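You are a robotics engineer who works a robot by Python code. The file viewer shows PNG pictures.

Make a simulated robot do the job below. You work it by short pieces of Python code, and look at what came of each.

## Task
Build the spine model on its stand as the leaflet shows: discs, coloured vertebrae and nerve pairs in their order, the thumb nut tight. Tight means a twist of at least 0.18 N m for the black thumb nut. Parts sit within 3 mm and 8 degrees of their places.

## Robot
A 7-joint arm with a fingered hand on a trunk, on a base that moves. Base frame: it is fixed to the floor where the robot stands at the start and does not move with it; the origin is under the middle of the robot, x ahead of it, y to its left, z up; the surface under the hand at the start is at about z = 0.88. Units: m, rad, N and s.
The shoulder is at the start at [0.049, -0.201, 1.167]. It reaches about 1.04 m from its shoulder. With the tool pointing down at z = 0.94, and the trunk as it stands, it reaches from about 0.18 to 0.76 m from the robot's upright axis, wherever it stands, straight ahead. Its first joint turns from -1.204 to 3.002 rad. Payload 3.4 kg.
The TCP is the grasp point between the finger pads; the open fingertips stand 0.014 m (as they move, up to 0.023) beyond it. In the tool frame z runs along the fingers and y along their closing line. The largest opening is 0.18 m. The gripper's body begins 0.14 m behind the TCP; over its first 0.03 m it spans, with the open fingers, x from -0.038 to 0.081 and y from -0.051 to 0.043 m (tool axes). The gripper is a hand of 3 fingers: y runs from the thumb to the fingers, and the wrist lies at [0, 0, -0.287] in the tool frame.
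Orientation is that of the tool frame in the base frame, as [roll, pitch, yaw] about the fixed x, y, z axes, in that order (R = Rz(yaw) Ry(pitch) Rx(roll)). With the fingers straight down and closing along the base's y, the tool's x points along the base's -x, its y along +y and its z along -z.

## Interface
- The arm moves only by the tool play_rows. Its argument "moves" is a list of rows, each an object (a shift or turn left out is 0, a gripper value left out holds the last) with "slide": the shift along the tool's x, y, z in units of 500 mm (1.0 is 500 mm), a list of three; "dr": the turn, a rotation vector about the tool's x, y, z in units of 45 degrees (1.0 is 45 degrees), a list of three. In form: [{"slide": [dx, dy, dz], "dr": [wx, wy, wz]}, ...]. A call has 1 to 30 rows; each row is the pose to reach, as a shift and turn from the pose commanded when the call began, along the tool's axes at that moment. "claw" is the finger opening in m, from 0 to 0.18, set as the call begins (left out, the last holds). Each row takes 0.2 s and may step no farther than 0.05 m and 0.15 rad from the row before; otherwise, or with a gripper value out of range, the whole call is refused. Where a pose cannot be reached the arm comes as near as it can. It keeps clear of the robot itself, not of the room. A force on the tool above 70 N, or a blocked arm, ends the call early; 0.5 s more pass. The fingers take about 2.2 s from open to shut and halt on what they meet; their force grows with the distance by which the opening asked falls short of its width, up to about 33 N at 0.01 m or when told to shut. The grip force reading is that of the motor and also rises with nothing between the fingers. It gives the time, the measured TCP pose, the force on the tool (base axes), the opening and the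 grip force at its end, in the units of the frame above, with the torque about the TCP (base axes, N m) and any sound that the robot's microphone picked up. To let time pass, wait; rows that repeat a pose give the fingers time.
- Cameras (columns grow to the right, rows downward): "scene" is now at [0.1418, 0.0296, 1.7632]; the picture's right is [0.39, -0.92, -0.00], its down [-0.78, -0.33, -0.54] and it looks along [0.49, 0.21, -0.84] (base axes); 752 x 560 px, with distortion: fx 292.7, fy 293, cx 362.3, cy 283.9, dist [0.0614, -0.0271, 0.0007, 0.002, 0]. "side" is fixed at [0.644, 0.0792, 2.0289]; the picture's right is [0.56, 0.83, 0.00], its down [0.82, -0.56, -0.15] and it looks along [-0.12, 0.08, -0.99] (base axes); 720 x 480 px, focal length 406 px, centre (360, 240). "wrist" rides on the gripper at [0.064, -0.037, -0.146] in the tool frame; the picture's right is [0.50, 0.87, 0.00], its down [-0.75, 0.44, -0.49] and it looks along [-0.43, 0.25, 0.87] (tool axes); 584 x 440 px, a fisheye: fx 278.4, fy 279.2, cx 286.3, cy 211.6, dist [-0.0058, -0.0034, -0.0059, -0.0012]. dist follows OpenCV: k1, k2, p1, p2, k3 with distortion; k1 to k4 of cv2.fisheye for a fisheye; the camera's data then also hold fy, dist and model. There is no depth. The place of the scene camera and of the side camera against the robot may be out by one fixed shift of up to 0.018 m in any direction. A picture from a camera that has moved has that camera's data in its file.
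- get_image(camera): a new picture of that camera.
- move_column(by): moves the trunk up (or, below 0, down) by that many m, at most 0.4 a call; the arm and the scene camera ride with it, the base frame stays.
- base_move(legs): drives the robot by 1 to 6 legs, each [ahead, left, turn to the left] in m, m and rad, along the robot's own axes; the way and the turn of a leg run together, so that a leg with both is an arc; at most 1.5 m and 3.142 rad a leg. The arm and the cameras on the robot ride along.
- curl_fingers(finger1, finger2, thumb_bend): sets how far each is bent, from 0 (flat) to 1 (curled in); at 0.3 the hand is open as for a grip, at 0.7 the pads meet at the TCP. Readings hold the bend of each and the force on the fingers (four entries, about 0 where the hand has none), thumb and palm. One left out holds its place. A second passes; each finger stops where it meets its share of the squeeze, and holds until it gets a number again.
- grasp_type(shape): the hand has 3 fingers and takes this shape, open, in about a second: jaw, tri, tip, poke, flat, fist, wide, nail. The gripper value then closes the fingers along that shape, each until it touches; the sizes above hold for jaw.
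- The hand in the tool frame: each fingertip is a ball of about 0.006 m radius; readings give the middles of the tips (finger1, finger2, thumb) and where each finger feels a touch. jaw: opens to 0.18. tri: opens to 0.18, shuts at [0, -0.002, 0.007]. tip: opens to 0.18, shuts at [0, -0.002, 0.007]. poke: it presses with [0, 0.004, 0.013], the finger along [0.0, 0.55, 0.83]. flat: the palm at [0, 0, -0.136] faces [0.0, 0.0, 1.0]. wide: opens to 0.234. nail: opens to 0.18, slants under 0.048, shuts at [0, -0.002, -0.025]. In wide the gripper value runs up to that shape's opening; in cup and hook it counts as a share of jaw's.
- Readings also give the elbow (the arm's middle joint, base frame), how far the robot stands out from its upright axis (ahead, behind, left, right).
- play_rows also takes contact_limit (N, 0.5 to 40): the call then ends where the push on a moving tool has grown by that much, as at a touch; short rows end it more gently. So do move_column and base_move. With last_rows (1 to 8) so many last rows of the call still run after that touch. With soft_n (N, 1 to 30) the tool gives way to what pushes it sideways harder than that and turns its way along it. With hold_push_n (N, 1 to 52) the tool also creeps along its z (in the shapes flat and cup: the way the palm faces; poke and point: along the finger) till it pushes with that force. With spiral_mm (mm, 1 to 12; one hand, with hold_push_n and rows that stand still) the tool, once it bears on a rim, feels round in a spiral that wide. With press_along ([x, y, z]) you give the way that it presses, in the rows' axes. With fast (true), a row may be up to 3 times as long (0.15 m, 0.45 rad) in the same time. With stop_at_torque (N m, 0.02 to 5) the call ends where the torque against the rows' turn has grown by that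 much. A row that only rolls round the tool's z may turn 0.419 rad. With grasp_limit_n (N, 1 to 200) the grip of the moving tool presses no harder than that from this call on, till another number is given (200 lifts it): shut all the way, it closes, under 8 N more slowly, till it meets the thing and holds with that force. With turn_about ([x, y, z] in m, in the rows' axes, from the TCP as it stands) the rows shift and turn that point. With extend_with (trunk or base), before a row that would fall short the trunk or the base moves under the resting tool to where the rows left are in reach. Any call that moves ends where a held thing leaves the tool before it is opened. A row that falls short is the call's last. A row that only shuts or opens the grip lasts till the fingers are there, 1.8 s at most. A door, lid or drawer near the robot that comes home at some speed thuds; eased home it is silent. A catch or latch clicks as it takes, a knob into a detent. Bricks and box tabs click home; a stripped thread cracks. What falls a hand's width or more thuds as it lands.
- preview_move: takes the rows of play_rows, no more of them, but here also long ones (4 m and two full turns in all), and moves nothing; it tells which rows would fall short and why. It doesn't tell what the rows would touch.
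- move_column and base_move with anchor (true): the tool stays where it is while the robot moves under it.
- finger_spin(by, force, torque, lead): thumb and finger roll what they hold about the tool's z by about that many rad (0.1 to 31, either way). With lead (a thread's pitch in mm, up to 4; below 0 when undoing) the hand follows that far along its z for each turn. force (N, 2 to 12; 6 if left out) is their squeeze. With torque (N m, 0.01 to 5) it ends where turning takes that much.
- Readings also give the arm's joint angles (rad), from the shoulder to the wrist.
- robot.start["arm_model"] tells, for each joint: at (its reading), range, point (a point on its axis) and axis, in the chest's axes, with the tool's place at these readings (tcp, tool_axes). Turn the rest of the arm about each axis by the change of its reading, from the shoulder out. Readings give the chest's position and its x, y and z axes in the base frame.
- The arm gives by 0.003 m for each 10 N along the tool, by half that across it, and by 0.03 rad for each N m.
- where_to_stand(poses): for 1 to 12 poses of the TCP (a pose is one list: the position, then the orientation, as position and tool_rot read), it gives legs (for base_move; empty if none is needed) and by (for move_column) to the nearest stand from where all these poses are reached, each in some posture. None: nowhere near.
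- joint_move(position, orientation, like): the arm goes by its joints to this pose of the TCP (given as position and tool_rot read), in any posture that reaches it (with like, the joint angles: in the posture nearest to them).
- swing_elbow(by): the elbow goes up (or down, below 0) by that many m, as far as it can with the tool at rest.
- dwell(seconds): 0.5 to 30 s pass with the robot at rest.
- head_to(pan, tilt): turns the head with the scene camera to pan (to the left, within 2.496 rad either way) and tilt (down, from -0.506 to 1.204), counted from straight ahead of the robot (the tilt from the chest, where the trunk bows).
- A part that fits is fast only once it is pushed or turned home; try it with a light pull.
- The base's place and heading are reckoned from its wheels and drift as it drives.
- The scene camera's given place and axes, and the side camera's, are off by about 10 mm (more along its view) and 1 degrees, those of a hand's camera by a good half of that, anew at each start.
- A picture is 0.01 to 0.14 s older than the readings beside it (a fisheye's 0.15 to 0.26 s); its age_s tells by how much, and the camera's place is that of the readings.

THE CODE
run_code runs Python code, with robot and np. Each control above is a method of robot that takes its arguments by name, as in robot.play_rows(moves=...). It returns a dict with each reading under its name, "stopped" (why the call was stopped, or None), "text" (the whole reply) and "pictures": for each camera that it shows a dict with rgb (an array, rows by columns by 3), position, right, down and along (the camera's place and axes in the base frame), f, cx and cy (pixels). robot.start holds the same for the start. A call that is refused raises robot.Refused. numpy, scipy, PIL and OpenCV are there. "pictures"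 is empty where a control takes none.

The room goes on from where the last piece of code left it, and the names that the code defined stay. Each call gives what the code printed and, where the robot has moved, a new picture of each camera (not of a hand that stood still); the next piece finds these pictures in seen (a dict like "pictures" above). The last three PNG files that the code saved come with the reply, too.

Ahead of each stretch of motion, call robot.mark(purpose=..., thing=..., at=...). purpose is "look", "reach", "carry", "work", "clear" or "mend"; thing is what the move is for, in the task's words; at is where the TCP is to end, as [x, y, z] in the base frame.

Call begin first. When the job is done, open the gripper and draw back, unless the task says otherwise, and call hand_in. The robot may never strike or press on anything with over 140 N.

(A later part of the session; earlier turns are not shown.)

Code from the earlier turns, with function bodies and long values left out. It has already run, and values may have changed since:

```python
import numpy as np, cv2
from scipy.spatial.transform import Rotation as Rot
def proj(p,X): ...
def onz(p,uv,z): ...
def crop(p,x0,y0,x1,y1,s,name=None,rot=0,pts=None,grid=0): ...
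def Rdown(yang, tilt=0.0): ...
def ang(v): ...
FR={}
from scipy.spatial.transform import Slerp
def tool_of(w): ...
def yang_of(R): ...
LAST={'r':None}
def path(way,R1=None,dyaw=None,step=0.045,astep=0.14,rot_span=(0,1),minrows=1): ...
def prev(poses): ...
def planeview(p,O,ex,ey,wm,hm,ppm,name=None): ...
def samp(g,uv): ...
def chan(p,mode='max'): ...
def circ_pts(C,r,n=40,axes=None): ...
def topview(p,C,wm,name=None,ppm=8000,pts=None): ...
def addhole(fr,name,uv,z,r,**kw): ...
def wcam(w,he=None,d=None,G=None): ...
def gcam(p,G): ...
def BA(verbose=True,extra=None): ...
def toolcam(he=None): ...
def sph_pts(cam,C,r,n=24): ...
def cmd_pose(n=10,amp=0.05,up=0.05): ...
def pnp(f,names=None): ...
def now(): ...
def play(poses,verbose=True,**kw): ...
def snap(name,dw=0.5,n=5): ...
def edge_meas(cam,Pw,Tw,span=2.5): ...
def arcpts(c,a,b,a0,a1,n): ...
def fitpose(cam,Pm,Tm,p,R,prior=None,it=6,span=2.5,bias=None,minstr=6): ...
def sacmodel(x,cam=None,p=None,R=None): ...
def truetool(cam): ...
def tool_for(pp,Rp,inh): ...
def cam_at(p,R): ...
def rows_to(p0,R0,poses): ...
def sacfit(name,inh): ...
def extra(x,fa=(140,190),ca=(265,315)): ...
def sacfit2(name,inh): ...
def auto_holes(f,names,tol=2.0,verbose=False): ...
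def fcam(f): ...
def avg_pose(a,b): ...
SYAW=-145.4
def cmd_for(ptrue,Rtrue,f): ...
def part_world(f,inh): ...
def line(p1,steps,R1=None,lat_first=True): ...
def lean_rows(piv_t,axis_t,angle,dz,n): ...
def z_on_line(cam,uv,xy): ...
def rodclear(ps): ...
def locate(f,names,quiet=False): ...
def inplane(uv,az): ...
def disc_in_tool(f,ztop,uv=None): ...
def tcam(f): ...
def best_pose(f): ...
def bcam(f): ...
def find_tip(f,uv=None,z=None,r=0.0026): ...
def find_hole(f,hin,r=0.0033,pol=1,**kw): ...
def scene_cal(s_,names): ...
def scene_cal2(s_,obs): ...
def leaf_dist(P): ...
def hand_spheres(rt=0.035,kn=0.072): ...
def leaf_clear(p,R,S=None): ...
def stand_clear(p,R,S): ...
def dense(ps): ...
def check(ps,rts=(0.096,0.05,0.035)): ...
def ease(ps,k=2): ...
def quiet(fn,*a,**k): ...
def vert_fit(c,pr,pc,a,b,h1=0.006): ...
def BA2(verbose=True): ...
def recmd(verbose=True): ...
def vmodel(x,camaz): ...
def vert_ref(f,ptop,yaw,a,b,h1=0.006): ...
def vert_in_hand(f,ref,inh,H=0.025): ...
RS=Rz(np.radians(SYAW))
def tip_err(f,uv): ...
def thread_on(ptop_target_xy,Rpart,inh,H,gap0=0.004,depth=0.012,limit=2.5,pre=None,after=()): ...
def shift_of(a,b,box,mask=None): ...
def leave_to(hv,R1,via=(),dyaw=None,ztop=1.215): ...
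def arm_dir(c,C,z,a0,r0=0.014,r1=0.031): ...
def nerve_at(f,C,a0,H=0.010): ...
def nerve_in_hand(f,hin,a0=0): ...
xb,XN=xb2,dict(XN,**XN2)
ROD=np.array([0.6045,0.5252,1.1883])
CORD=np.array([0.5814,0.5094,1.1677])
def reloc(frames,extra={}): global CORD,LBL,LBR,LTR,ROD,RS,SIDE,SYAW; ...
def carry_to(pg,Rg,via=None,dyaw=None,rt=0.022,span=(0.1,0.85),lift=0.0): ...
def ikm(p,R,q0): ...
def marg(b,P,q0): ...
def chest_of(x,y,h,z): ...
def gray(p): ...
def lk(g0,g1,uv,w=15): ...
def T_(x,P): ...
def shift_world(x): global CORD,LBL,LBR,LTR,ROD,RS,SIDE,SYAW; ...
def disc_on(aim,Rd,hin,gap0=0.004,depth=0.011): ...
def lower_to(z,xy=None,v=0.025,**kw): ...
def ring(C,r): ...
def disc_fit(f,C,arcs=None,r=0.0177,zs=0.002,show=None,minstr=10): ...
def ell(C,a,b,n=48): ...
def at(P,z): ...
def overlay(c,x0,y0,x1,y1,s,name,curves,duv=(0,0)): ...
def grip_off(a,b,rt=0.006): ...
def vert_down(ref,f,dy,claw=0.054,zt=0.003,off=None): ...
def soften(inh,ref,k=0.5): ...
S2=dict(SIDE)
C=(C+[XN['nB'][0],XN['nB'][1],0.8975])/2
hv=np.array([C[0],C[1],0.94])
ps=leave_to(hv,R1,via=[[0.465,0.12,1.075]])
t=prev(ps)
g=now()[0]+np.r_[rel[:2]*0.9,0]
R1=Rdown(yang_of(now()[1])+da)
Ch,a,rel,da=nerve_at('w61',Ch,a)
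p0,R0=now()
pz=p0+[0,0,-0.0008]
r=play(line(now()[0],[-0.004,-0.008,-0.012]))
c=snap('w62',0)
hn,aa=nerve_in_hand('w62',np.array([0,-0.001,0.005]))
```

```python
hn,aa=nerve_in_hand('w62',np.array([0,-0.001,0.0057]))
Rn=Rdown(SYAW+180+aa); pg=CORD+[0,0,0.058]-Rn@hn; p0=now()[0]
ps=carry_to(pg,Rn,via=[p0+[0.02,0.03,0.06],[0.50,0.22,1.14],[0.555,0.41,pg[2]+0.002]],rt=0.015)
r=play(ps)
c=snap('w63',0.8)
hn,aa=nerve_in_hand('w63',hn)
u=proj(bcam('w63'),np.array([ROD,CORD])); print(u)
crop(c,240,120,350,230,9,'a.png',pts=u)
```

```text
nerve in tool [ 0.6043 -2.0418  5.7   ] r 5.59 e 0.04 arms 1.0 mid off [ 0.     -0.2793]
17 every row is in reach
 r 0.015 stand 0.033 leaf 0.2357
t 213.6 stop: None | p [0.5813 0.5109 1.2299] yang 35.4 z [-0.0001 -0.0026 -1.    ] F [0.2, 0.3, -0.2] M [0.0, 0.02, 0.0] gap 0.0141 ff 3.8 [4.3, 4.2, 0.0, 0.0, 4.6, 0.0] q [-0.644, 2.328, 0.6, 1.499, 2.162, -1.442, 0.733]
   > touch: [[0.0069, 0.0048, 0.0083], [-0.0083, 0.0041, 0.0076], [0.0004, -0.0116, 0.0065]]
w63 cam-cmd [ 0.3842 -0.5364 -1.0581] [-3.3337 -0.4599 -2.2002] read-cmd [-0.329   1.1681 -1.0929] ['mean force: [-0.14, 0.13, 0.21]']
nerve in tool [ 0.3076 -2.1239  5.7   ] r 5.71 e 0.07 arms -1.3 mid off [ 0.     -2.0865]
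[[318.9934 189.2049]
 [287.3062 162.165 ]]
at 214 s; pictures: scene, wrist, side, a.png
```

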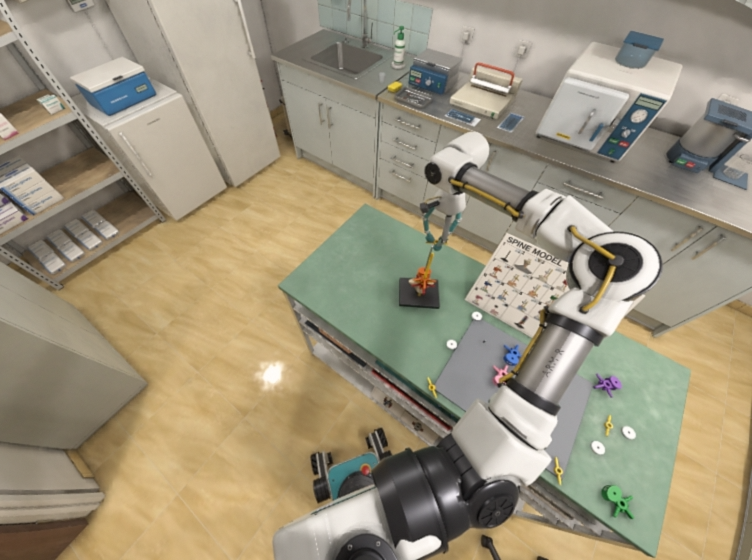

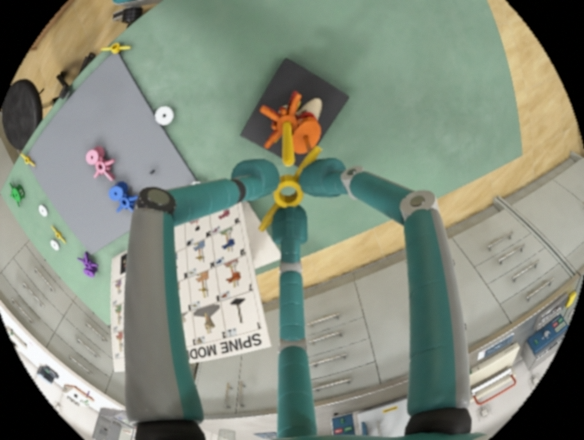

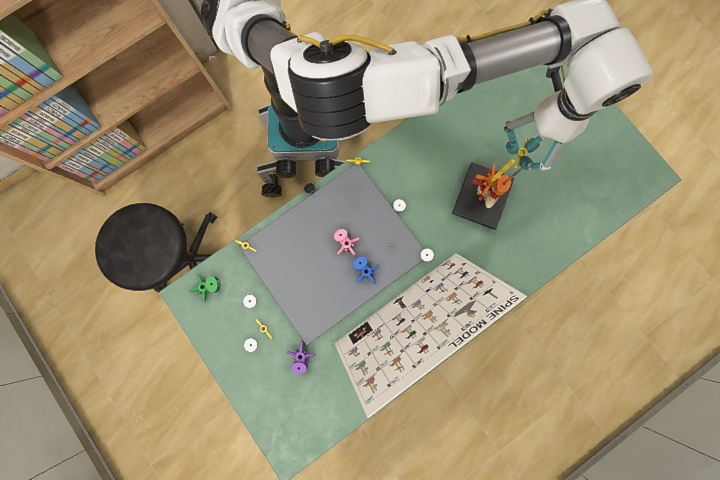

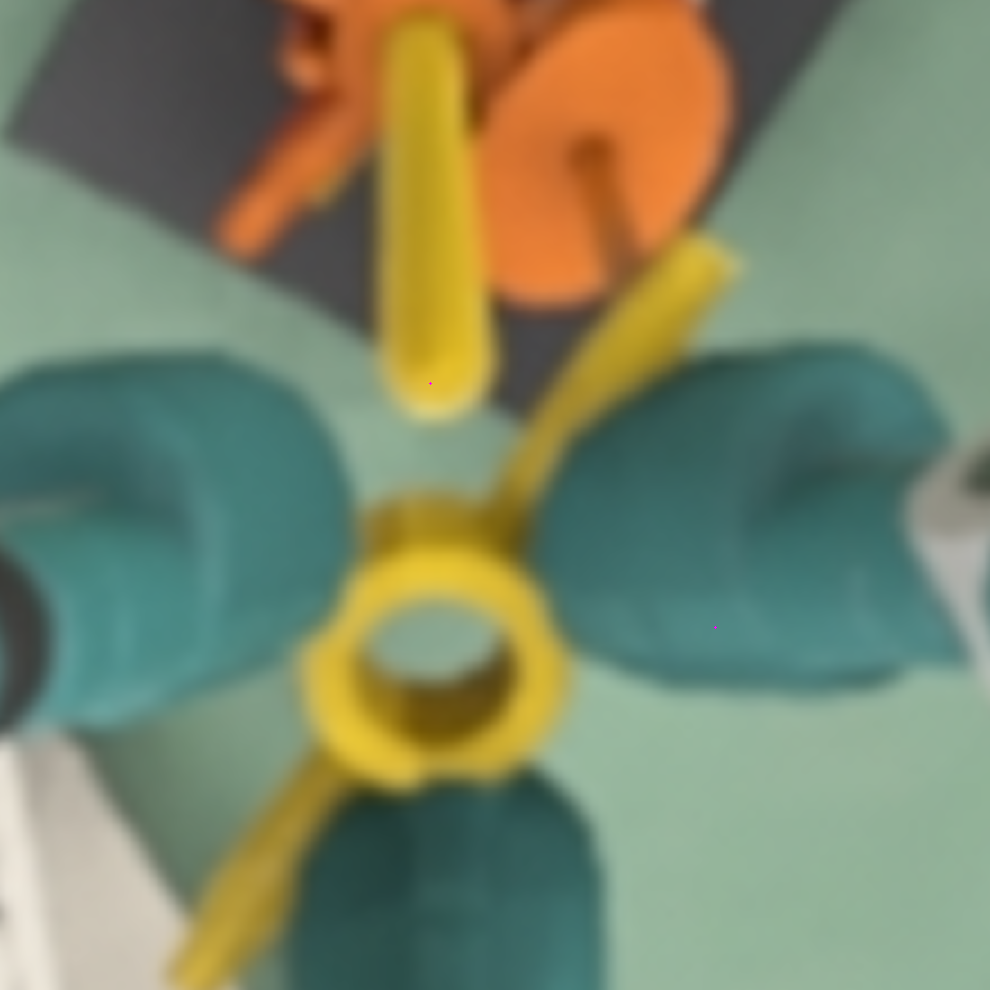

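```python
def cord_err(f,uv):
    pc,Rc=FR[f]['cmd']; c=cam_at(pc,best_pose(f)[1]); e=onz(c,uv,CORD[2])-CORD; print('cord tip minus CORD',e*1e3); return e
e=cord_err('w63',[288.05,163.2]); aa=-1.0
def nerve_on(aim,hn,aa):
    Rn=Rdown(SYAW+180+aa); pg=np.array([aim[0],aim[1],CORD[2]+0.010+0.004])-Rn@hn
    p0,R0=now(); play(ease(path([pg+[0,0,0.02],pg],Rn,step=0.016,rot_span=(0,0.5)),1),verbose=False)
    return play(line(pg,[0.002]*11),contact_limit=1.5)
r=nerve_on(CORD+0.7*e,hn,aa)
c=snap('w64',0); crop(c,240,130,350,240,9,'a.png')
```

```text
cord tip minus CORD [1.0424 0.3731 0.    ]
t 217.8 stop: stopped in row 7: the force on the tool changed by as much as was asked; the commanded pose now lies on the row's line, as far along as the tool got | p [0.5821 0.5097 1.1782] yang 33.7 z [-0.0024 -0.0028 -1.    ] F [-0.1, 1.0, -0.5] M [0.02, -0.01, 0.02] gap 0.0142 ff 4.0 [4.8, 3.5, 0.0, 0.0, 4.3, 0.1] q [-0.693, 2.302, 0.569, 1.56, 2.124, -1.342, 0.784]
   > touch: [[0.0071, 0.0031, 0.0079], [-0.0071, 0.0038, 0.0075], [-0.0003, -0.0106, 0.0068]]
   > stopped in row 7: the force on the tool changed by as much as was asked; the commanded pose now lies on the row's line, as far along as the tool got
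   cmd now [0.5826 0.5102 1.1784] moved by [ 0.1899  0.1331 13.4065] [-0.2995 -0.6003 -0.0475] fit 1.00
w64 cam-cmd [ 0.5513 -0.7076  0.5022] [-4.0434  2.7528  3.9117] read-cmd [-0.476  -0.5491 -0.1993] []
at 218 s; pictures: scene, wrist, side, a.png
```

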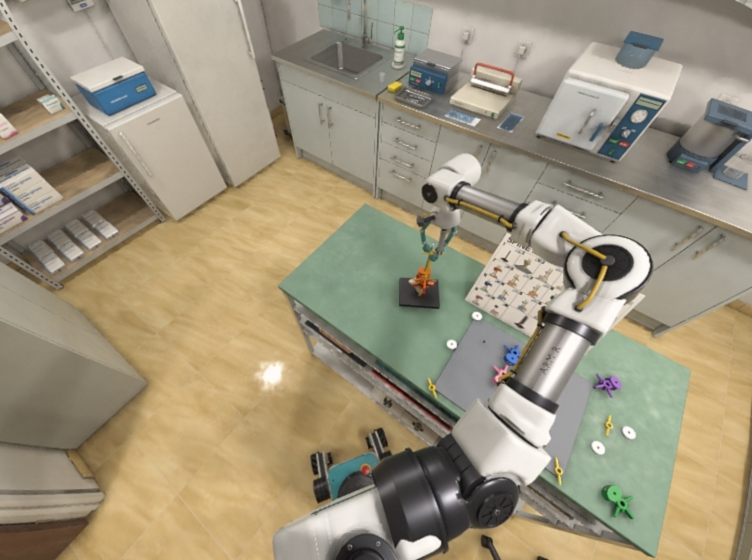

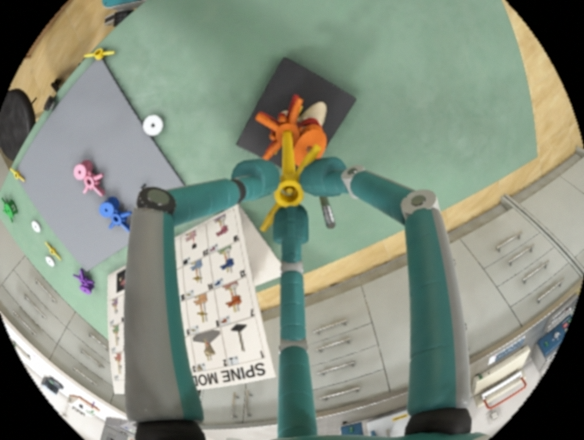

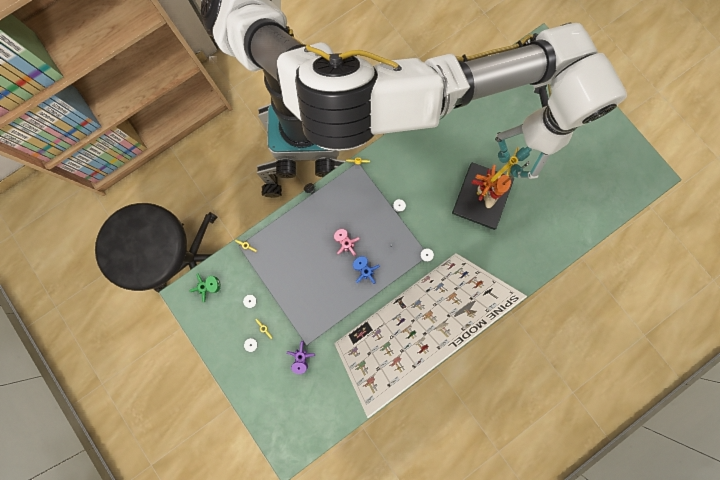

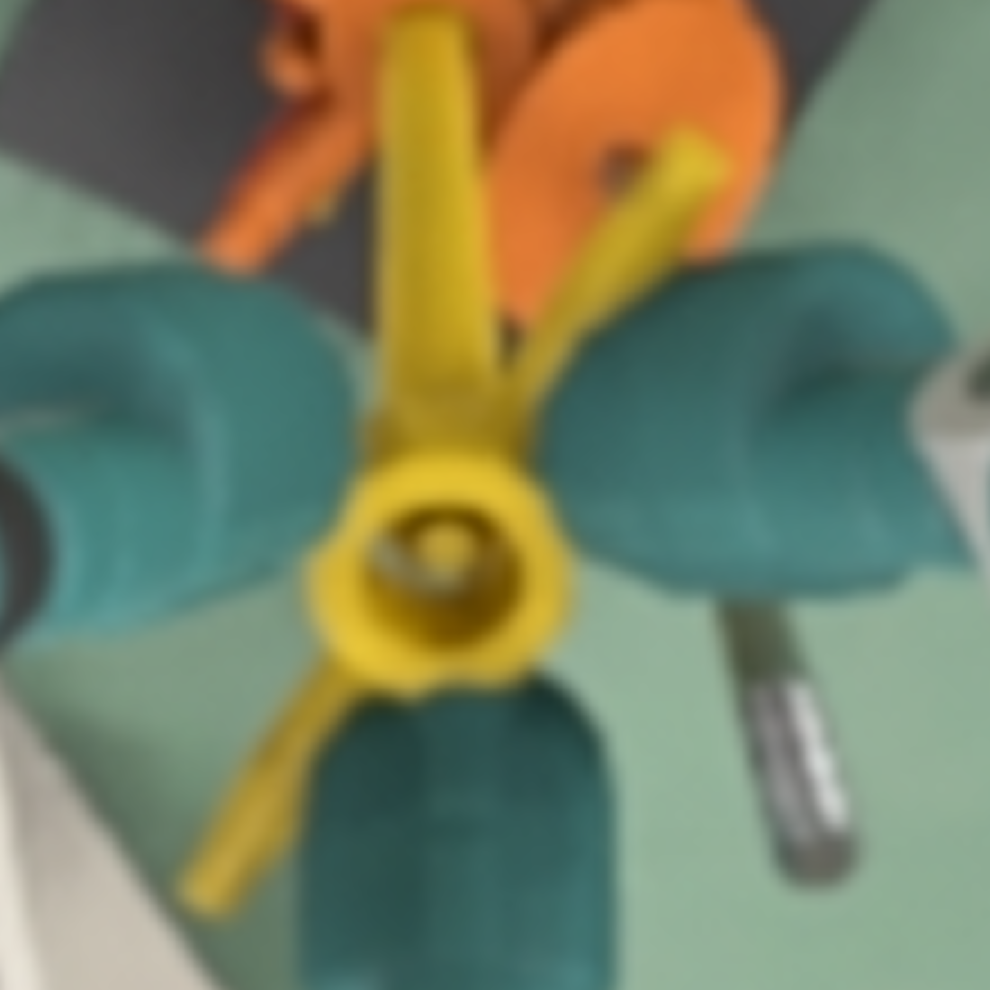

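```python
r=play(line(now()[0],[0.002]*3+[0.003]*5),contact_limit=2.5)
c=snap('w65',0); crop(c,240,130,350,240,9,'a.png')
hn2,aa2=nerve_in_hand('w65',hn)
```

```text
t 219.9 stop: None | p [0.5819 0.5098 1.1588] yang 33.7 z [-0.0024 -0.0028 -1.    ] F [-1.5, 2.4, 1.2] M [0.02, 0.0, -0.01] gap 0.0133 ff 3.9 [4.7, 3.4, 0.0, 0.0, 4.3, 0.0] q [-0.717, 2.295, 0.559, 1.578, 2.107, -1.304, 0.792]
   > touch: [[0.0082, 0.004, 0.0076], [-0.0073, 0.0047, 0.0069], [0.0008, -0.0096, 0.0072]]
w65 cam-cmd [ 1.6745 -1.6833  0.2754] [-4.3673  1.8148  3.4799] read-cmd [-0.676  -0.4491  1.4007] []
nerve in tool [ 1.4417 -2.3051  5.7   ] r 5.39 e 0.73 arms 0.1 mid off [-0.     -0.9967]
at 220 s; pictures: scene, wrist, side, a.png
```

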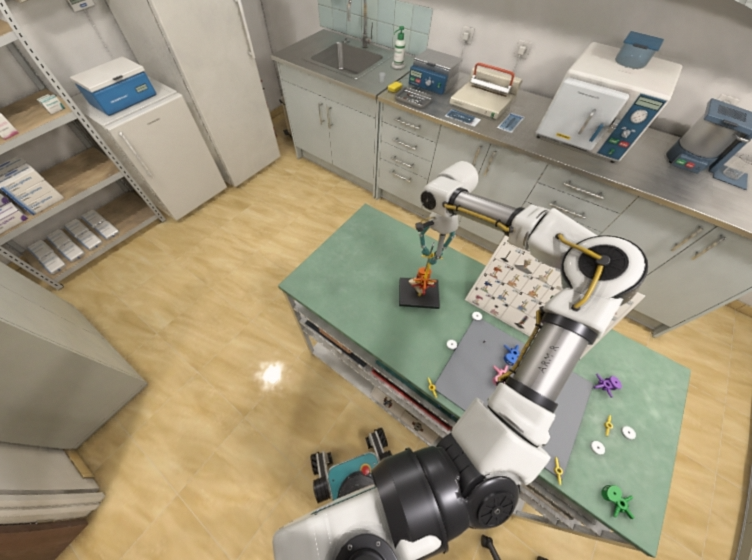

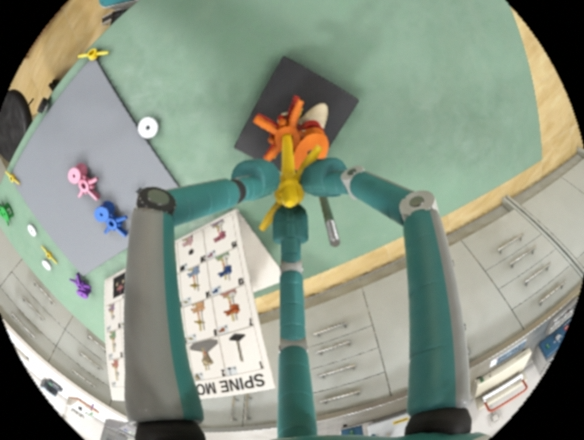

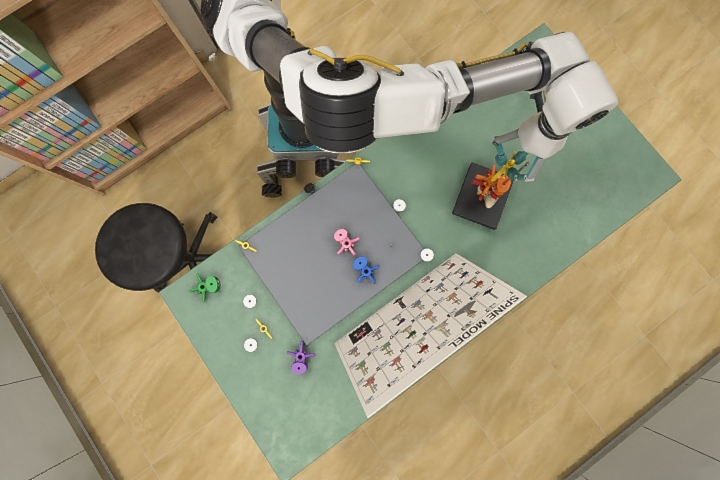

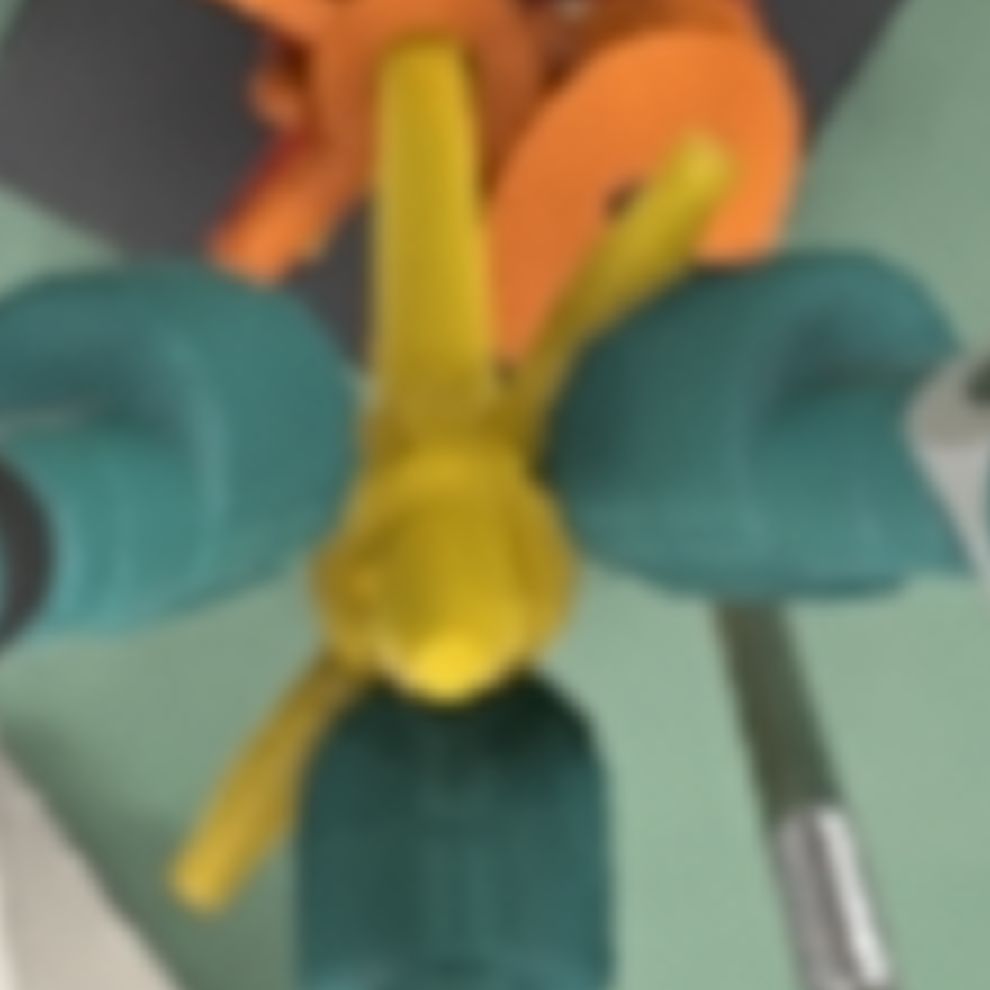

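```python
p0,R0=now(); xy=p0+[-0.0008,0.0012,0]; R1=Rdown(SYAW+180+0.0)
r=play(line(xy,[0.005,0.011,0.017,0.021,0.019,0.014,0.009,p0[2]-1.058-0.096],R1))
c=snap('w66',0); crop(c,240,130,350,240,9,'a.png')
hn2,aa2=nerve_in_hand('w66',hn)
```

```text
t 221.9 stop: None | p [0.5828 0.5111 1.0587] yang 34.6 z [-0.0001  0.0012 -1.    ] F [-0.7, 1.9, 0.5] M [0.0, 0.0, -0.02] gap 0.0138 ff 3.9 [5.3, 3.9, 0.1, 0.0, 4.6, 0.0] q [-0.864, 2.278, 0.522, 1.628, 2.021, -1.114, 0.82]
   > touch: [[0.0078, 0.0045, 0.0078], [-0.0075, 0.0042, 0.0073], [0.0002, -0.0098, 0.0073]]
w66 cam-cmd [ 1.1684 -2.0437 -0.6292] [-1.0262 -0.5669  2.5155] read-cmd [ 1.024  -0.3491  0.7   ] []
nerve in tool [ 0.6251 -1.9491  5.7   ] r 5.98 e 0.98 arms 0.5 mid off [ 0.     -1.1807]
at 222 s; pictures: scene, wrist, side, a.png
```

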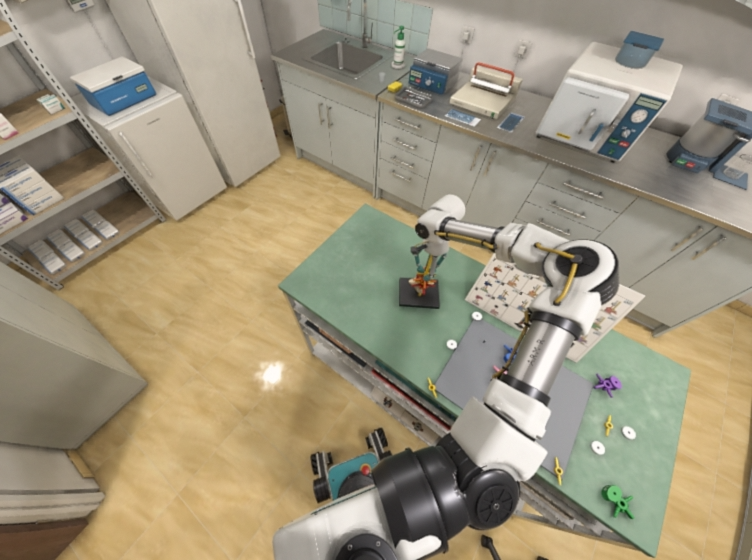

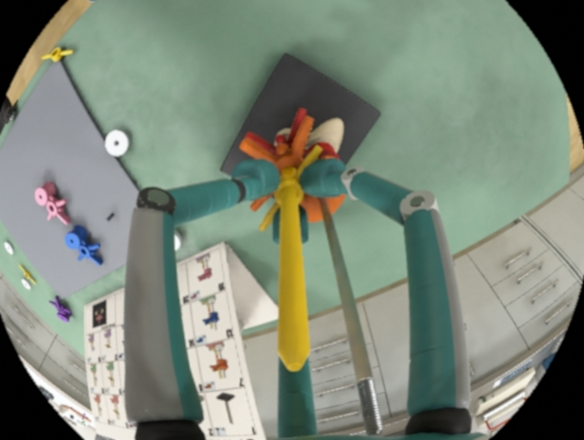

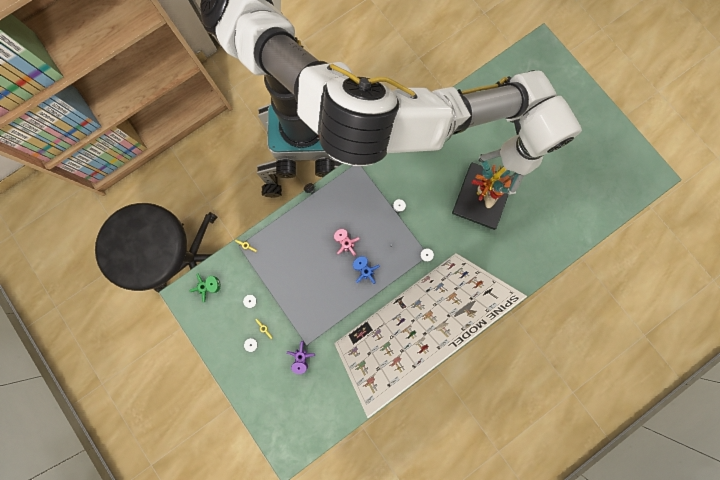

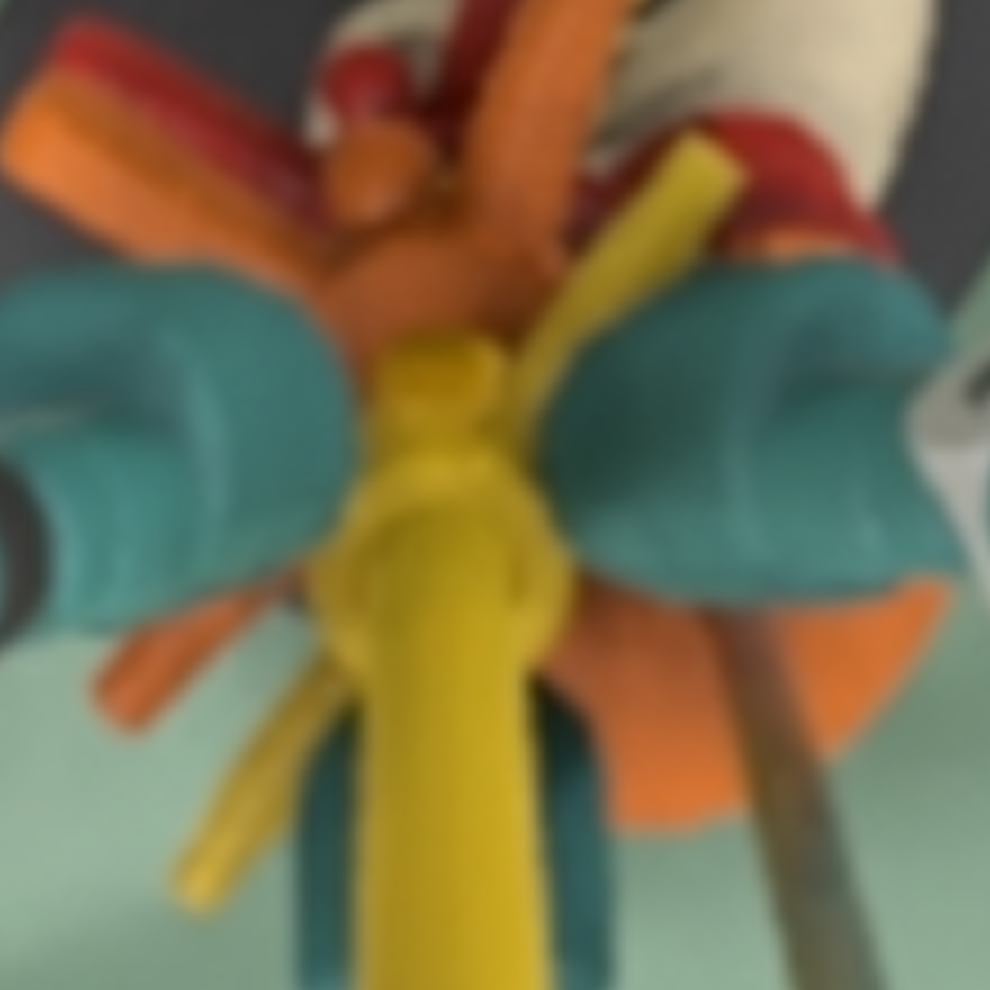

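```python
robot.mark(purpose='clear',thing='nerve pair',at=list(map(float,now()[0])))
r=play([now()]*3,claw=0.046)
c=snap('w67',0)
def arms_on(f,z,a0=None,show='a.png'):
    c=wcam(FR[f]['pics']['wrist']); a0=SYAW+90 if a0 is None else a0
    rgb=c['rgb'].astype(float); g=np.clip(rgb[...,1]-rgb[...,2]-np.clip(rgb[...,0]-1.35*rgb[...,1],0,None)*1.5,0,None)
    for it in range(3):
        u=np.array([np.cos(np.radians(a0)),np.sin(np.radians(a0)),0]); v=np.array([-u[1],u[0],0]); pts=[]; PP=[]
        for t in np.r_[np.linspace(-0.031,-0.014,10),np.linspace(0.014,0.031,10)]:
            s=np.linspace(-0.008,0.008,65); Pp=np.array([CORD[0],CORD[1],z])+t*u+s[:,None]*v; y=samp(g,proj(c,Pp))
            w_=np.clip(y-0.5*(y.max()+np.median(np.r_[y[:6],y[-6:]])),0,None)
            if y.max()>55 and w_[0]==0 and w_[-1]==0: m=(w_*s).sum()/w_.sum(); pts.append((t,m)); PP.append(np.array([CORD[0],CORD[1],z])+t*u+m*v)
        pts=np.array(pts); k,b=np.polyfit(pts[:,0],pts[:,1],1); a0+=np.degrees(np.arctan(k))
    print('arms %.1f (want %.1f) off %.2f n %d/%d'%(a0,SYAW+90,b*1e3,(pts[:,0]<0).sum(),(pts[:,0]>0).sum()))
    u0=proj(c,[CORD[0],CORD[1],z])[0].astype(int); overlay(c,u0[0]-60,u0[1]-55,u0[0]+60,u0[1]+55,9,show,[(PP,'blue'),(ell(at(CORD,z+0.005),0.0095,0.0095,24),'magenta')]); return a0
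arms_on('w67',1.0245)
```

```text
t 223.7 stop: None | p [0.5833 0.5116 1.0591] yang 34.6 z [ 0.0016  0.0023 -1.    ] F [0.0, -0.1, 0.4] M [0.0, 0.01, 0.01] gap 0.0453 ff 0.0 [0.0, 0.1, 0.0, 0.1, 0.0, 0.1] q [-0.864, 2.279, 0.524, 1.627, 2.021, -1.114, 0.82]
   > mean force: [0.04, 0.11, 0.02]
w67 cam-cmd [ 1.7238 -1.5245 -0.2837] [-0.3711 -1.5545  2.8589] read-cmd [1.524  0.1509 1.1   ] ['mean force: [0.04, 0.11, 0.02]']
arms -44.0 (want -55.5) off 1.24 n 10/0
at 224 s; pictures: scene, wrist, side, a.png
```

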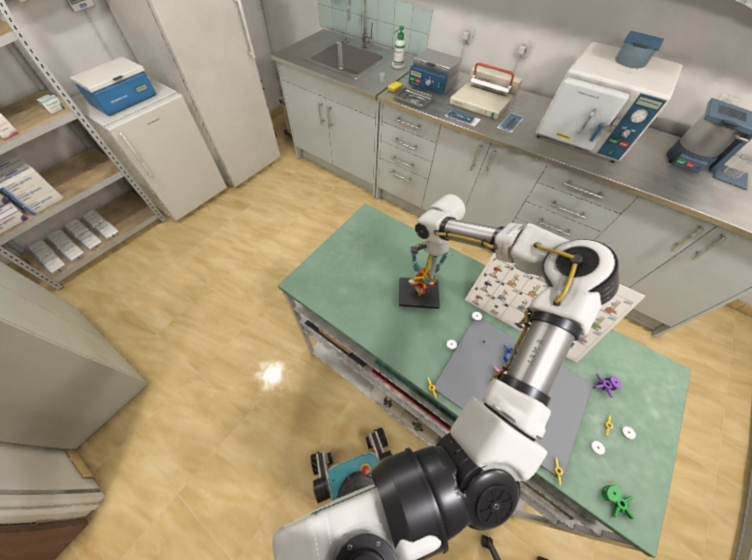

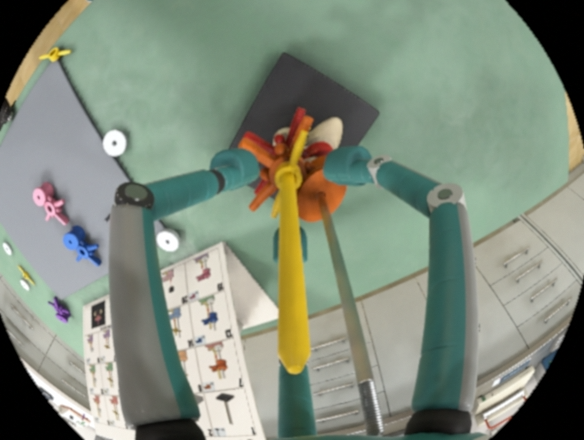

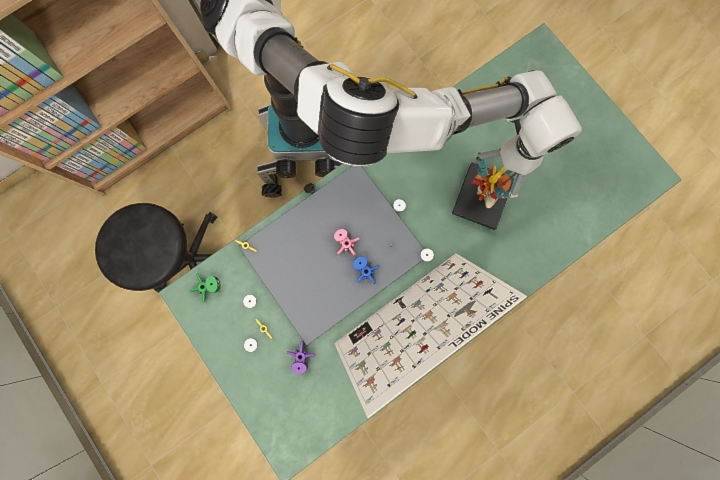

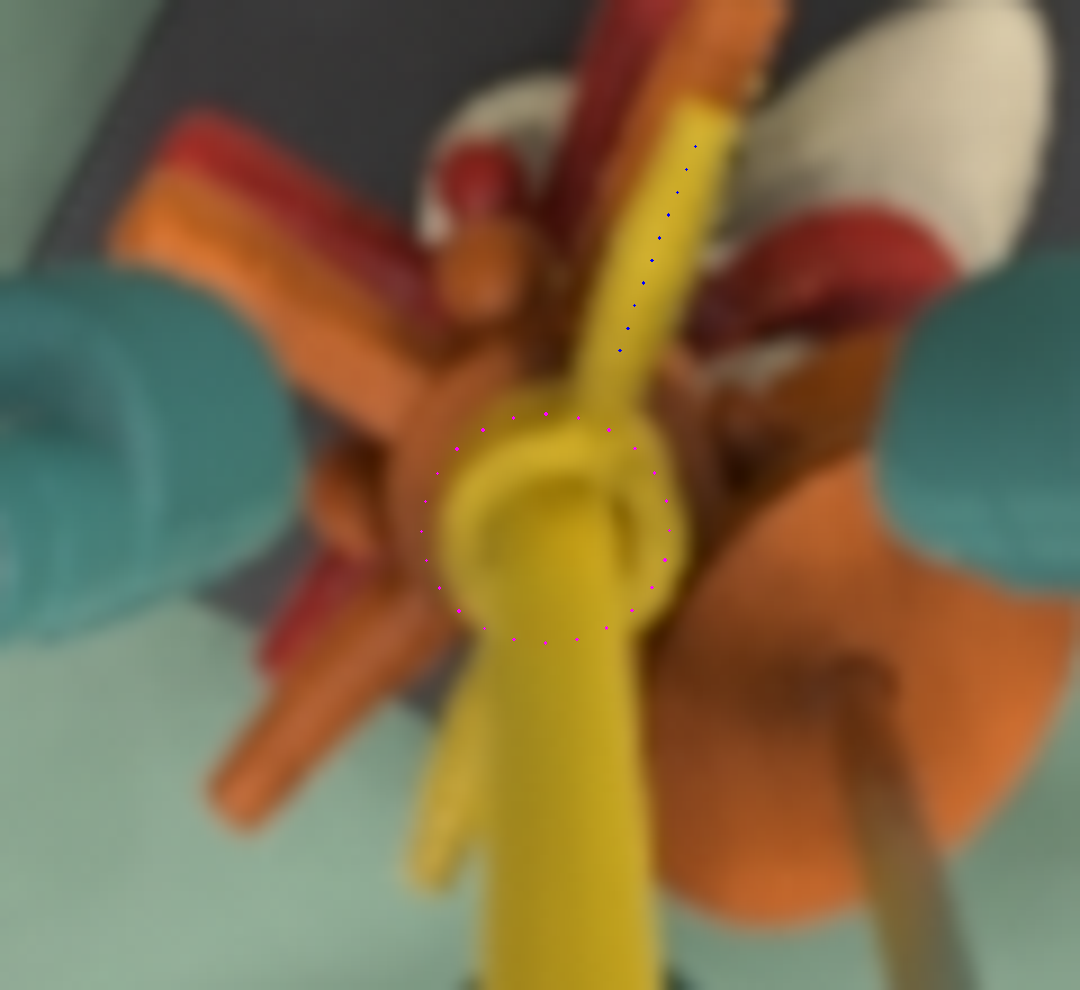

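```python
c=bcam('w67'); u0=proj(wcam(FR['w67']['pics']['wrist']),[CORD[0],CORD[1],1.0245])[0].astype(int); o_=u0-[60,55]
A=onz(c,np.array([713,108])/9+o_-0.5,1.0245); B=onz(c,np.array([431,886])/9+o_-0.5,1.0245); Cc=onz(c,np.array([563,540])/9+o_-0.5,1.0295); Hh=onz(c,np.array([862,690])/9+o_-0.5,1.0255)
print(ang(B-A),np.linalg.norm(A-B),[RS.T@(P-CORD)*1e3 for P in (A,B,Cc,(A+B)/2,Hh)])
S=hand_spheres(0.029,0.066); print(np.round(np.array(S),4) if not isinstance(S,tuple) else [np.round(s,4) for s in S])
for f in ('w12','w13','w14','w15'): print(f,tool_of(FR[f]['pics']['wrist']))
```

```text
-43.86598789876189 0.06999904086620094 [array([   5.5163,  -34.9892, -142.7929]), array([  -8.5918,   33.5734, -142.7929]), array([  -1.2693,   -1.077 , -137.7929]), array([  -1.5378,   -0.7079, -142.7929]), array([ -29.853 ,   -0.4469, -141.7929])]
[[ 0.0251  0.0145  0.007   0.007 ]
 [ 0.0286  0.0165  0.0012  0.0072]
 [ 0.032   0.0185 -0.0046  0.0074]
 [ 0.0355  0.0205 -0.0104  0.0076]
 [ 0.039   0.0225 -0.0162  0.0078]
 [ 0.0424  0.0245 -0.022   0.008 ]
 [ 0.0424  0.0245 -0.022   0.008 ]
 [ 0.0454  0.0262 -0.0308  0.0086]
 [ 0.0483  0.0279 -0.0396  0.0092]
 [ 0.0513  0.0296 -0.0484  0.0098]
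 [ 0.0542  0.0313 -0.0572  0.0104]
 [ 0.0572  0.033  -0.066   0.011 ]
 [ 0.0572  0.033  -0.066   0.011 ]
 [ 0.0514  0.0297 -0.0802  0.0114]
 [ 0.0457  0.0264 -0.0944  0.0118]
 [ 0.04    0.0231 -0.1086  0.0122]
 [ 0.0343  0.0198 -0.1228  0.0126]
 [ 0.0286  0.0165 -0.137   0.013 ]
 [-0.0251  0.0145  0.007   0.007 ]
 [-0.0286  0.0165  0.0012  0.0072]
 [-0.032   0.0185 -0.0046  0.0074]
 [-0.0355  0.0205 -0.0104  0.0076]
 [-0.039   0.0225 -0.0162  0.0078]
 [-0.0424  0.0245 -0.022   0.008 ]
 [-0.0424  0.0245 -0.022   0.008 ]
 [-0.0454  0.0262 -0.0308  0.0086]
 [-0.0483  0.0279 -0.0396  0.0092]
 [-0.0513  0.0296 -0.0484  0.0098]
 [-0.0542  0.0313 -0.0572  0.0104]
 [-0.0572  0.033  -0.066   0.011 ]
 [-0.0572  0.033  -0.066   0.011 ]
 [-0.0514  0.0297 -0.0802  0.0114]
 [-0.0457  0.0264 -0.0944  0.0118]
 [-0.04    0.0231 -0.1086  0.0122]
 [-0.0343  0.0198 -0.1228  0.0126]
 [-0.0286  0.0165 -0.137   0.013 ]
 [-0.     -0.029   0.007   0.007 ]
 [-0.     -0.033   0.0012  0.0072]
 [-0.     -0.037  -0.0046  0.0074]
 [-0.     -0.041  -0.0104  0.0076]
 [-0.     -0.045  -0.0162  0.0078]
 [-0.     -0.049  -0.022   0.008 ]
 [-0.     -0.049  -0.022   0.008 ]
 [-0.     -0.0524 -0.0308  0.0086]
 [-0.     -0.0558 -0.0396  0.0092]
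 [-0.     -0.0592 -0.0484  0.0098]
 [-0.     -0.0626 -0.0572  0.0104]
 [-0.     -0.066  -0.066   0.011 ]
 [-0.     -0.066  -0.066   0.011 ]
 [-0.     -0.0594 -0.0802  0.0114]
 [-0.     -0.0528 -0.0944  0.0118]
 [-0.     -0.0462 -0.1086  0.0122]
 [-0.     -0.0396 -0.1228  0.0126]
 [-0.     -0.033  -0.137   0.013 ]
 [ 0.      0.     -0.17    0.046 ]
 [ 0.      0.     -0.18    0.046 ]
 [ 0.      0.     -0.19    0.046 ]
 [ 0.      0.     -0.2     0.046 ]
 [ 0.      0.     -0.21    0.046 ]
 [ 0.      0.     -0.22    0.046 ]
 [ 0.      0.     -0.27    0.068 ]
 [ 0.      0.     -0.29    0.068 ]
 [ 0.      0.     -0.31    0.068 ]
 [ 0.066  -0.038  -0.158   0.022 ]]
w12 (array([0.5987, 0.5203, 1.1697]), array([[ 0.5826, -0.8123,  0.0284],
       [-0.8127, -0.5818,  0.0316],
       [-0.0091, -0.0415, -0.9991]]))
w13 (array([0.5988, 0.5181, 1.0842]), array([[ 0.5842, -0.8116,  0.0035],
       [-0.7381, -0.5294,  0.4182],
       [-0.3376, -0.2469, -0.9083]]))
w14 (array([0.5985, 0.5184, 0.9593]), array([[ 0.5844, -0.8115,  0.0016],
       [-0.7379, -0.5306,  0.4171],
       [-0.3376, -0.2449, -0.9089]]))
w15 (array([0.5988, 0.5193, 0.9471]), array([[ 0.5848, -0.8111,  0.0044],
       [-0.7373, -0.5293,  0.4197],
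       [-0.3381, -0.2487, -0.9076]]))
at 224 s; pictures: none, as the robot has not moved
```

```python
tb=[]
for k,v in FR.items():
    rr=v['r']
    if rr.get('shape')=='jaw' and rr.get('finger_force',9)<0.5:
        ft=np.array(rr['fingertips']); tb.append((rr['bend'][0],np.hypot(*ft[0,:2]),ft[0,2],np.hypot(*ft[2,:2]),rr['finger_gap']))
print(np.round(np.array(sorted(set(tb))),4)[::2])
print(LAST['r']['bend'],LAST['r']['fingertips'])
```

```text
[[0.3    0.0959 0.0064 0.0958 0.1797]
 [0.46   0.0611 0.0082 0.0616 0.11  ]
 [0.56   0.0373 0.0066 0.0372 0.0621]
 [0.57   0.0353 0.0075 0.0359 0.0601]
 [0.59   0.031  0.0073 0.0307 0.0482]
 [0.59   0.0325 0.0074 0.0325 0.0523]
 [0.6    0.0301 0.0081 0.0291 0.0444]
 [0.61   0.0276 0.0082 0.0292 0.0435]
 [0.62   0.0249 0.0069 0.0247 0.0358]]
[0.6, 0.6, 0.6] [[0.0251, 0.0152, 0.0068], [-0.0248, 0.0145, 0.009], [0.0, -0.0295, 0.0074]]
at 224 s; pictures: none, as the robot has not moved
```

```python
Nw=CORD+RS@[-0.0014,-0.0009,0]; Nw[2]=1.0245       # nerve centre in best-pose coordinates
dcmd=(FR['w67']['cmd'][0]-best_pose('w67')[0]); print('cmd-best',dcmd*1e3)
TH=np.radians(22)
R0v=Rdown(SYAW+180); Rl=R0v@Rot.from_rotvec([1,0,0]*np.array(1)*TH).as_matrix()
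if (Rl[:,2]@RS[:,0])>0: Rl=R0v@Rot.from_rotvec([-TH,0,0]).as_matrix()
print('tool z in stand axes',RS.T@Rl[:,2])
mid_t=np.array([0,0.0187,0.007])
def pose_tips(x,z,R,y=0.0): 
    P=Nw+RS@[x,y,0]; P[2]=z; return P-R@mid_t,R
def hs2(rt,rth):
    A=hand_spheres(rt,0.064+(rt-0.024)*0.3); B=hand_spheres(rth,0.064+(rth-0.024)*0.3); A[36:54]=B[36:54]; return A
S=hs2(0.0375,0.085)
p0,R0=now(); sl=Slerp([0,1],Rot.from_matrix([R0,Rl])); m0=p0+R0@mid_t; m1=pose_tips(-0.021,1.046,Rl)[0]+Rl@mid_t
ps=[]
for f,fz in ((0.2,0.0),(0.5,0.1),(0.8,0.5),(0.95,0.85),(1,1)):
    R=sl(f).as_matrix(); m=m0+(m1-m0)*[f,f,fz]; ps.append((m-R@mid_t,R))
ps2=[pose_tips(-0.021,z,Rl) for z in (1.04,1.033,1.0265)]+[pose_tips(x,1.0265,Rl) for x in(-0.015,-0.009)]
for p,R in ps+ps2: print(np.round(p,4),stand_clear(p,R,S),'rod tip in tool',np.round(R.T@(ROD-p),3),'cord',np.round(R.T@(CORD-p),3),'thumb',np.round(RS.T@(p+R@[0,-0.085,0.007]-Nw),3))
print(prev(ps+ps2).split('\n')[0])
```

```text
cmd-best [-0.8619  0.7622  0.1418]
tool z in stand axes [-0.3746  0.     -0.9272]
[0.5815 0.5112 1.0565] 0.005 rod tip in tool [-0.001  0.035 -0.129] cord [-0.001  0.006 -0.111] thumb [ 0.083 -0.     0.019]
[0.5812 0.5111 1.0538] 0.01 rod tip in tool [-0.001  0.051 -0.127] cord [-0.001  0.019 -0.112] thumb [ 0.081 -0.     0.006]
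[0.5811 0.511  1.0495] 0.015 rod tip in tool [-0.001  0.066 -0.124] cord [-0.001  0.033 -0.113] thumb [ 0.078 -0.    -0.007]
[0.5812 0.511  1.0466] 0.019 rod tip in tool [-0.001  0.074 -0.123] cord [-0.001  0.041 -0.114] thumb [ 0.076 -0.    -0.015]
[0.5812 0.5111 1.0455] 0.02 rod tip in tool [-0.001  0.077 -0.122] cord [-0.001  0.043 -0.114] thumb [ 0.075  0.    -0.017]
[0.5812 0.5111 1.0395] 0.017 rod tip in tool [-0.001  0.079 -0.128] cord [-0.001  0.046 -0.119] thumb [ 0.075  0.    -0.023]
[0.5812 0.5111 1.0325] 0.014 rod tip in tool [-0.001  0.082 -0.135] cord [-0.001  0.048 -0.126] thumb [ 0.075  0.    -0.03 ]
[0.5812 0.5111 1.026 ] 0.012 rod tip in tool [-0.001  0.084 -0.141] cord [-0.001  0.051 -0.132] thumb [ 0.075  0.    -0.037]
[0.5763 0.5077 1.026 ] 0.018 rod tip in tool [-0.001  0.09  -0.138] cord [-0.001  0.056 -0.13 ] thumb [ 0.081  0.    -0.037]
[0.5713 0.5043 1.026 ] 0.021 rod tip in tool [-0.001  0.095 -0.136] cord [-0.001  0.062 -0.127] thumb [ 0.087  0.    -0.037]
every row is in reach
at 224 s; pictures: scene, wrist, side
```

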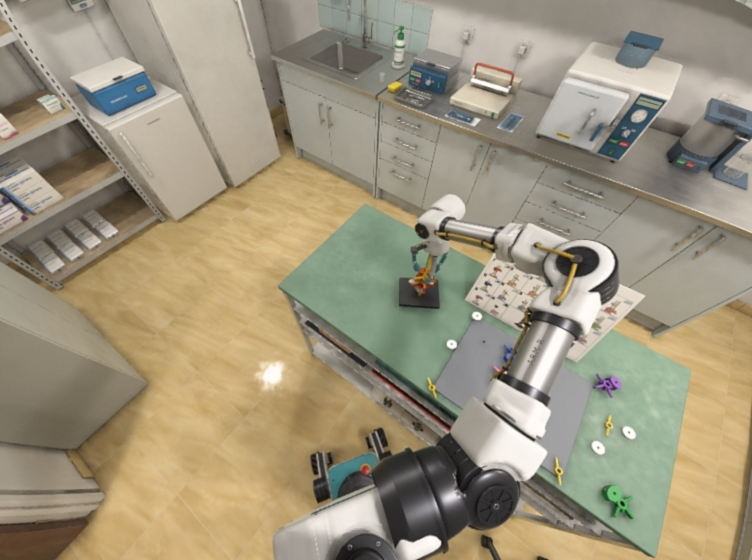

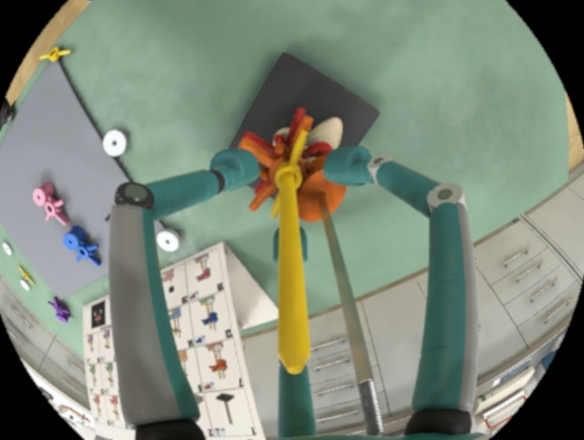

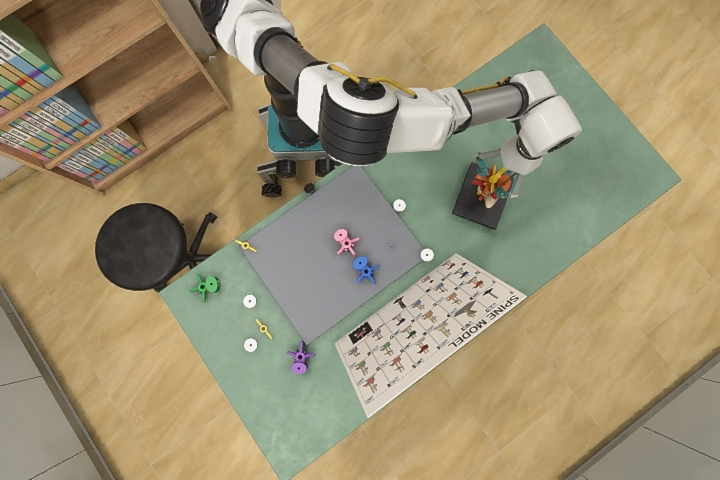

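```python
robot.mark(purpose='mend',thing='nerve pair',at=list(map(float,ps2[-1][0])))
r=robot.curl_fingers(finger1=0.56,finger2=0.56,thumb_bend=0.37); LAST['r']=r; print(r['fingertips'],r['bend'],r['position'])
ft=np.array(r['fingertips'])
if abs(np.hypot(*ft[0,:2])-0.0375)<0.004:
    r=play(ps,contact_limit=None) if False else play(ps)
    c=snap('w68',0.5); print(LAST['r']['fingertips'])
    pt,Rt=tool_of(FR['w68']['pics']['wrist']); ft=np.array(LAST['r']['fingertips'])
    overlay(c,200,110,400,260,6,'a.png',[(pt+ft@Rt.T,'red'),([Nw+RS@[-np.sin(np.radians(11.6))*t,np.cos(np.radians(11.6))*t,0] for t in np.linspace(-0.035,0.035,15)],'blue'),(ell(Nw+[0,0,0.005],0.0095,0.0095,24),'magenta'),(ell(Nw+RS@[-0.0284,0.0004,0.001],0.0162,0.0242),'cyan')])
```

```text
[[0.033, 0.0193, 0.0068], [-0.0327, 0.0189, 0.008], [0.001, -0.0522, 0.0106]] [0.56, 0.56, 0.43] [0.5833, 0.5116, 1.0591]
t 226.7 stop: None | p [0.5804 0.5112 1.0449] yang 34.5 z [ 0.3074  0.2135 -0.9273] F [0.3, 0.2, -0.6] M [0.03, 0.01, -0.03] gap 0.0885 ff 0.0 [0.1, 0.1, 0.1, 0.1, 0.0, 0.1] q [-0.663, 2.155, 0.237, 2.058, 1.306, -0.803, 1.398]
w68 cam-cmd [ 0.9141 -1.3215 -0.115 ] [1.4245 1.178  0.2317] read-cmd [-0.616   0.1376 -0.3851] ['mean force: [-0.06, 0.13, 0.12]']
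[[0.033, 0.0193, 0.0068], [-0.0327, 0.0189, 0.008], [-0.0004, -0.0798, 0.0073]]
at 227 s; pictures: scene, wrist, side, a.png
```

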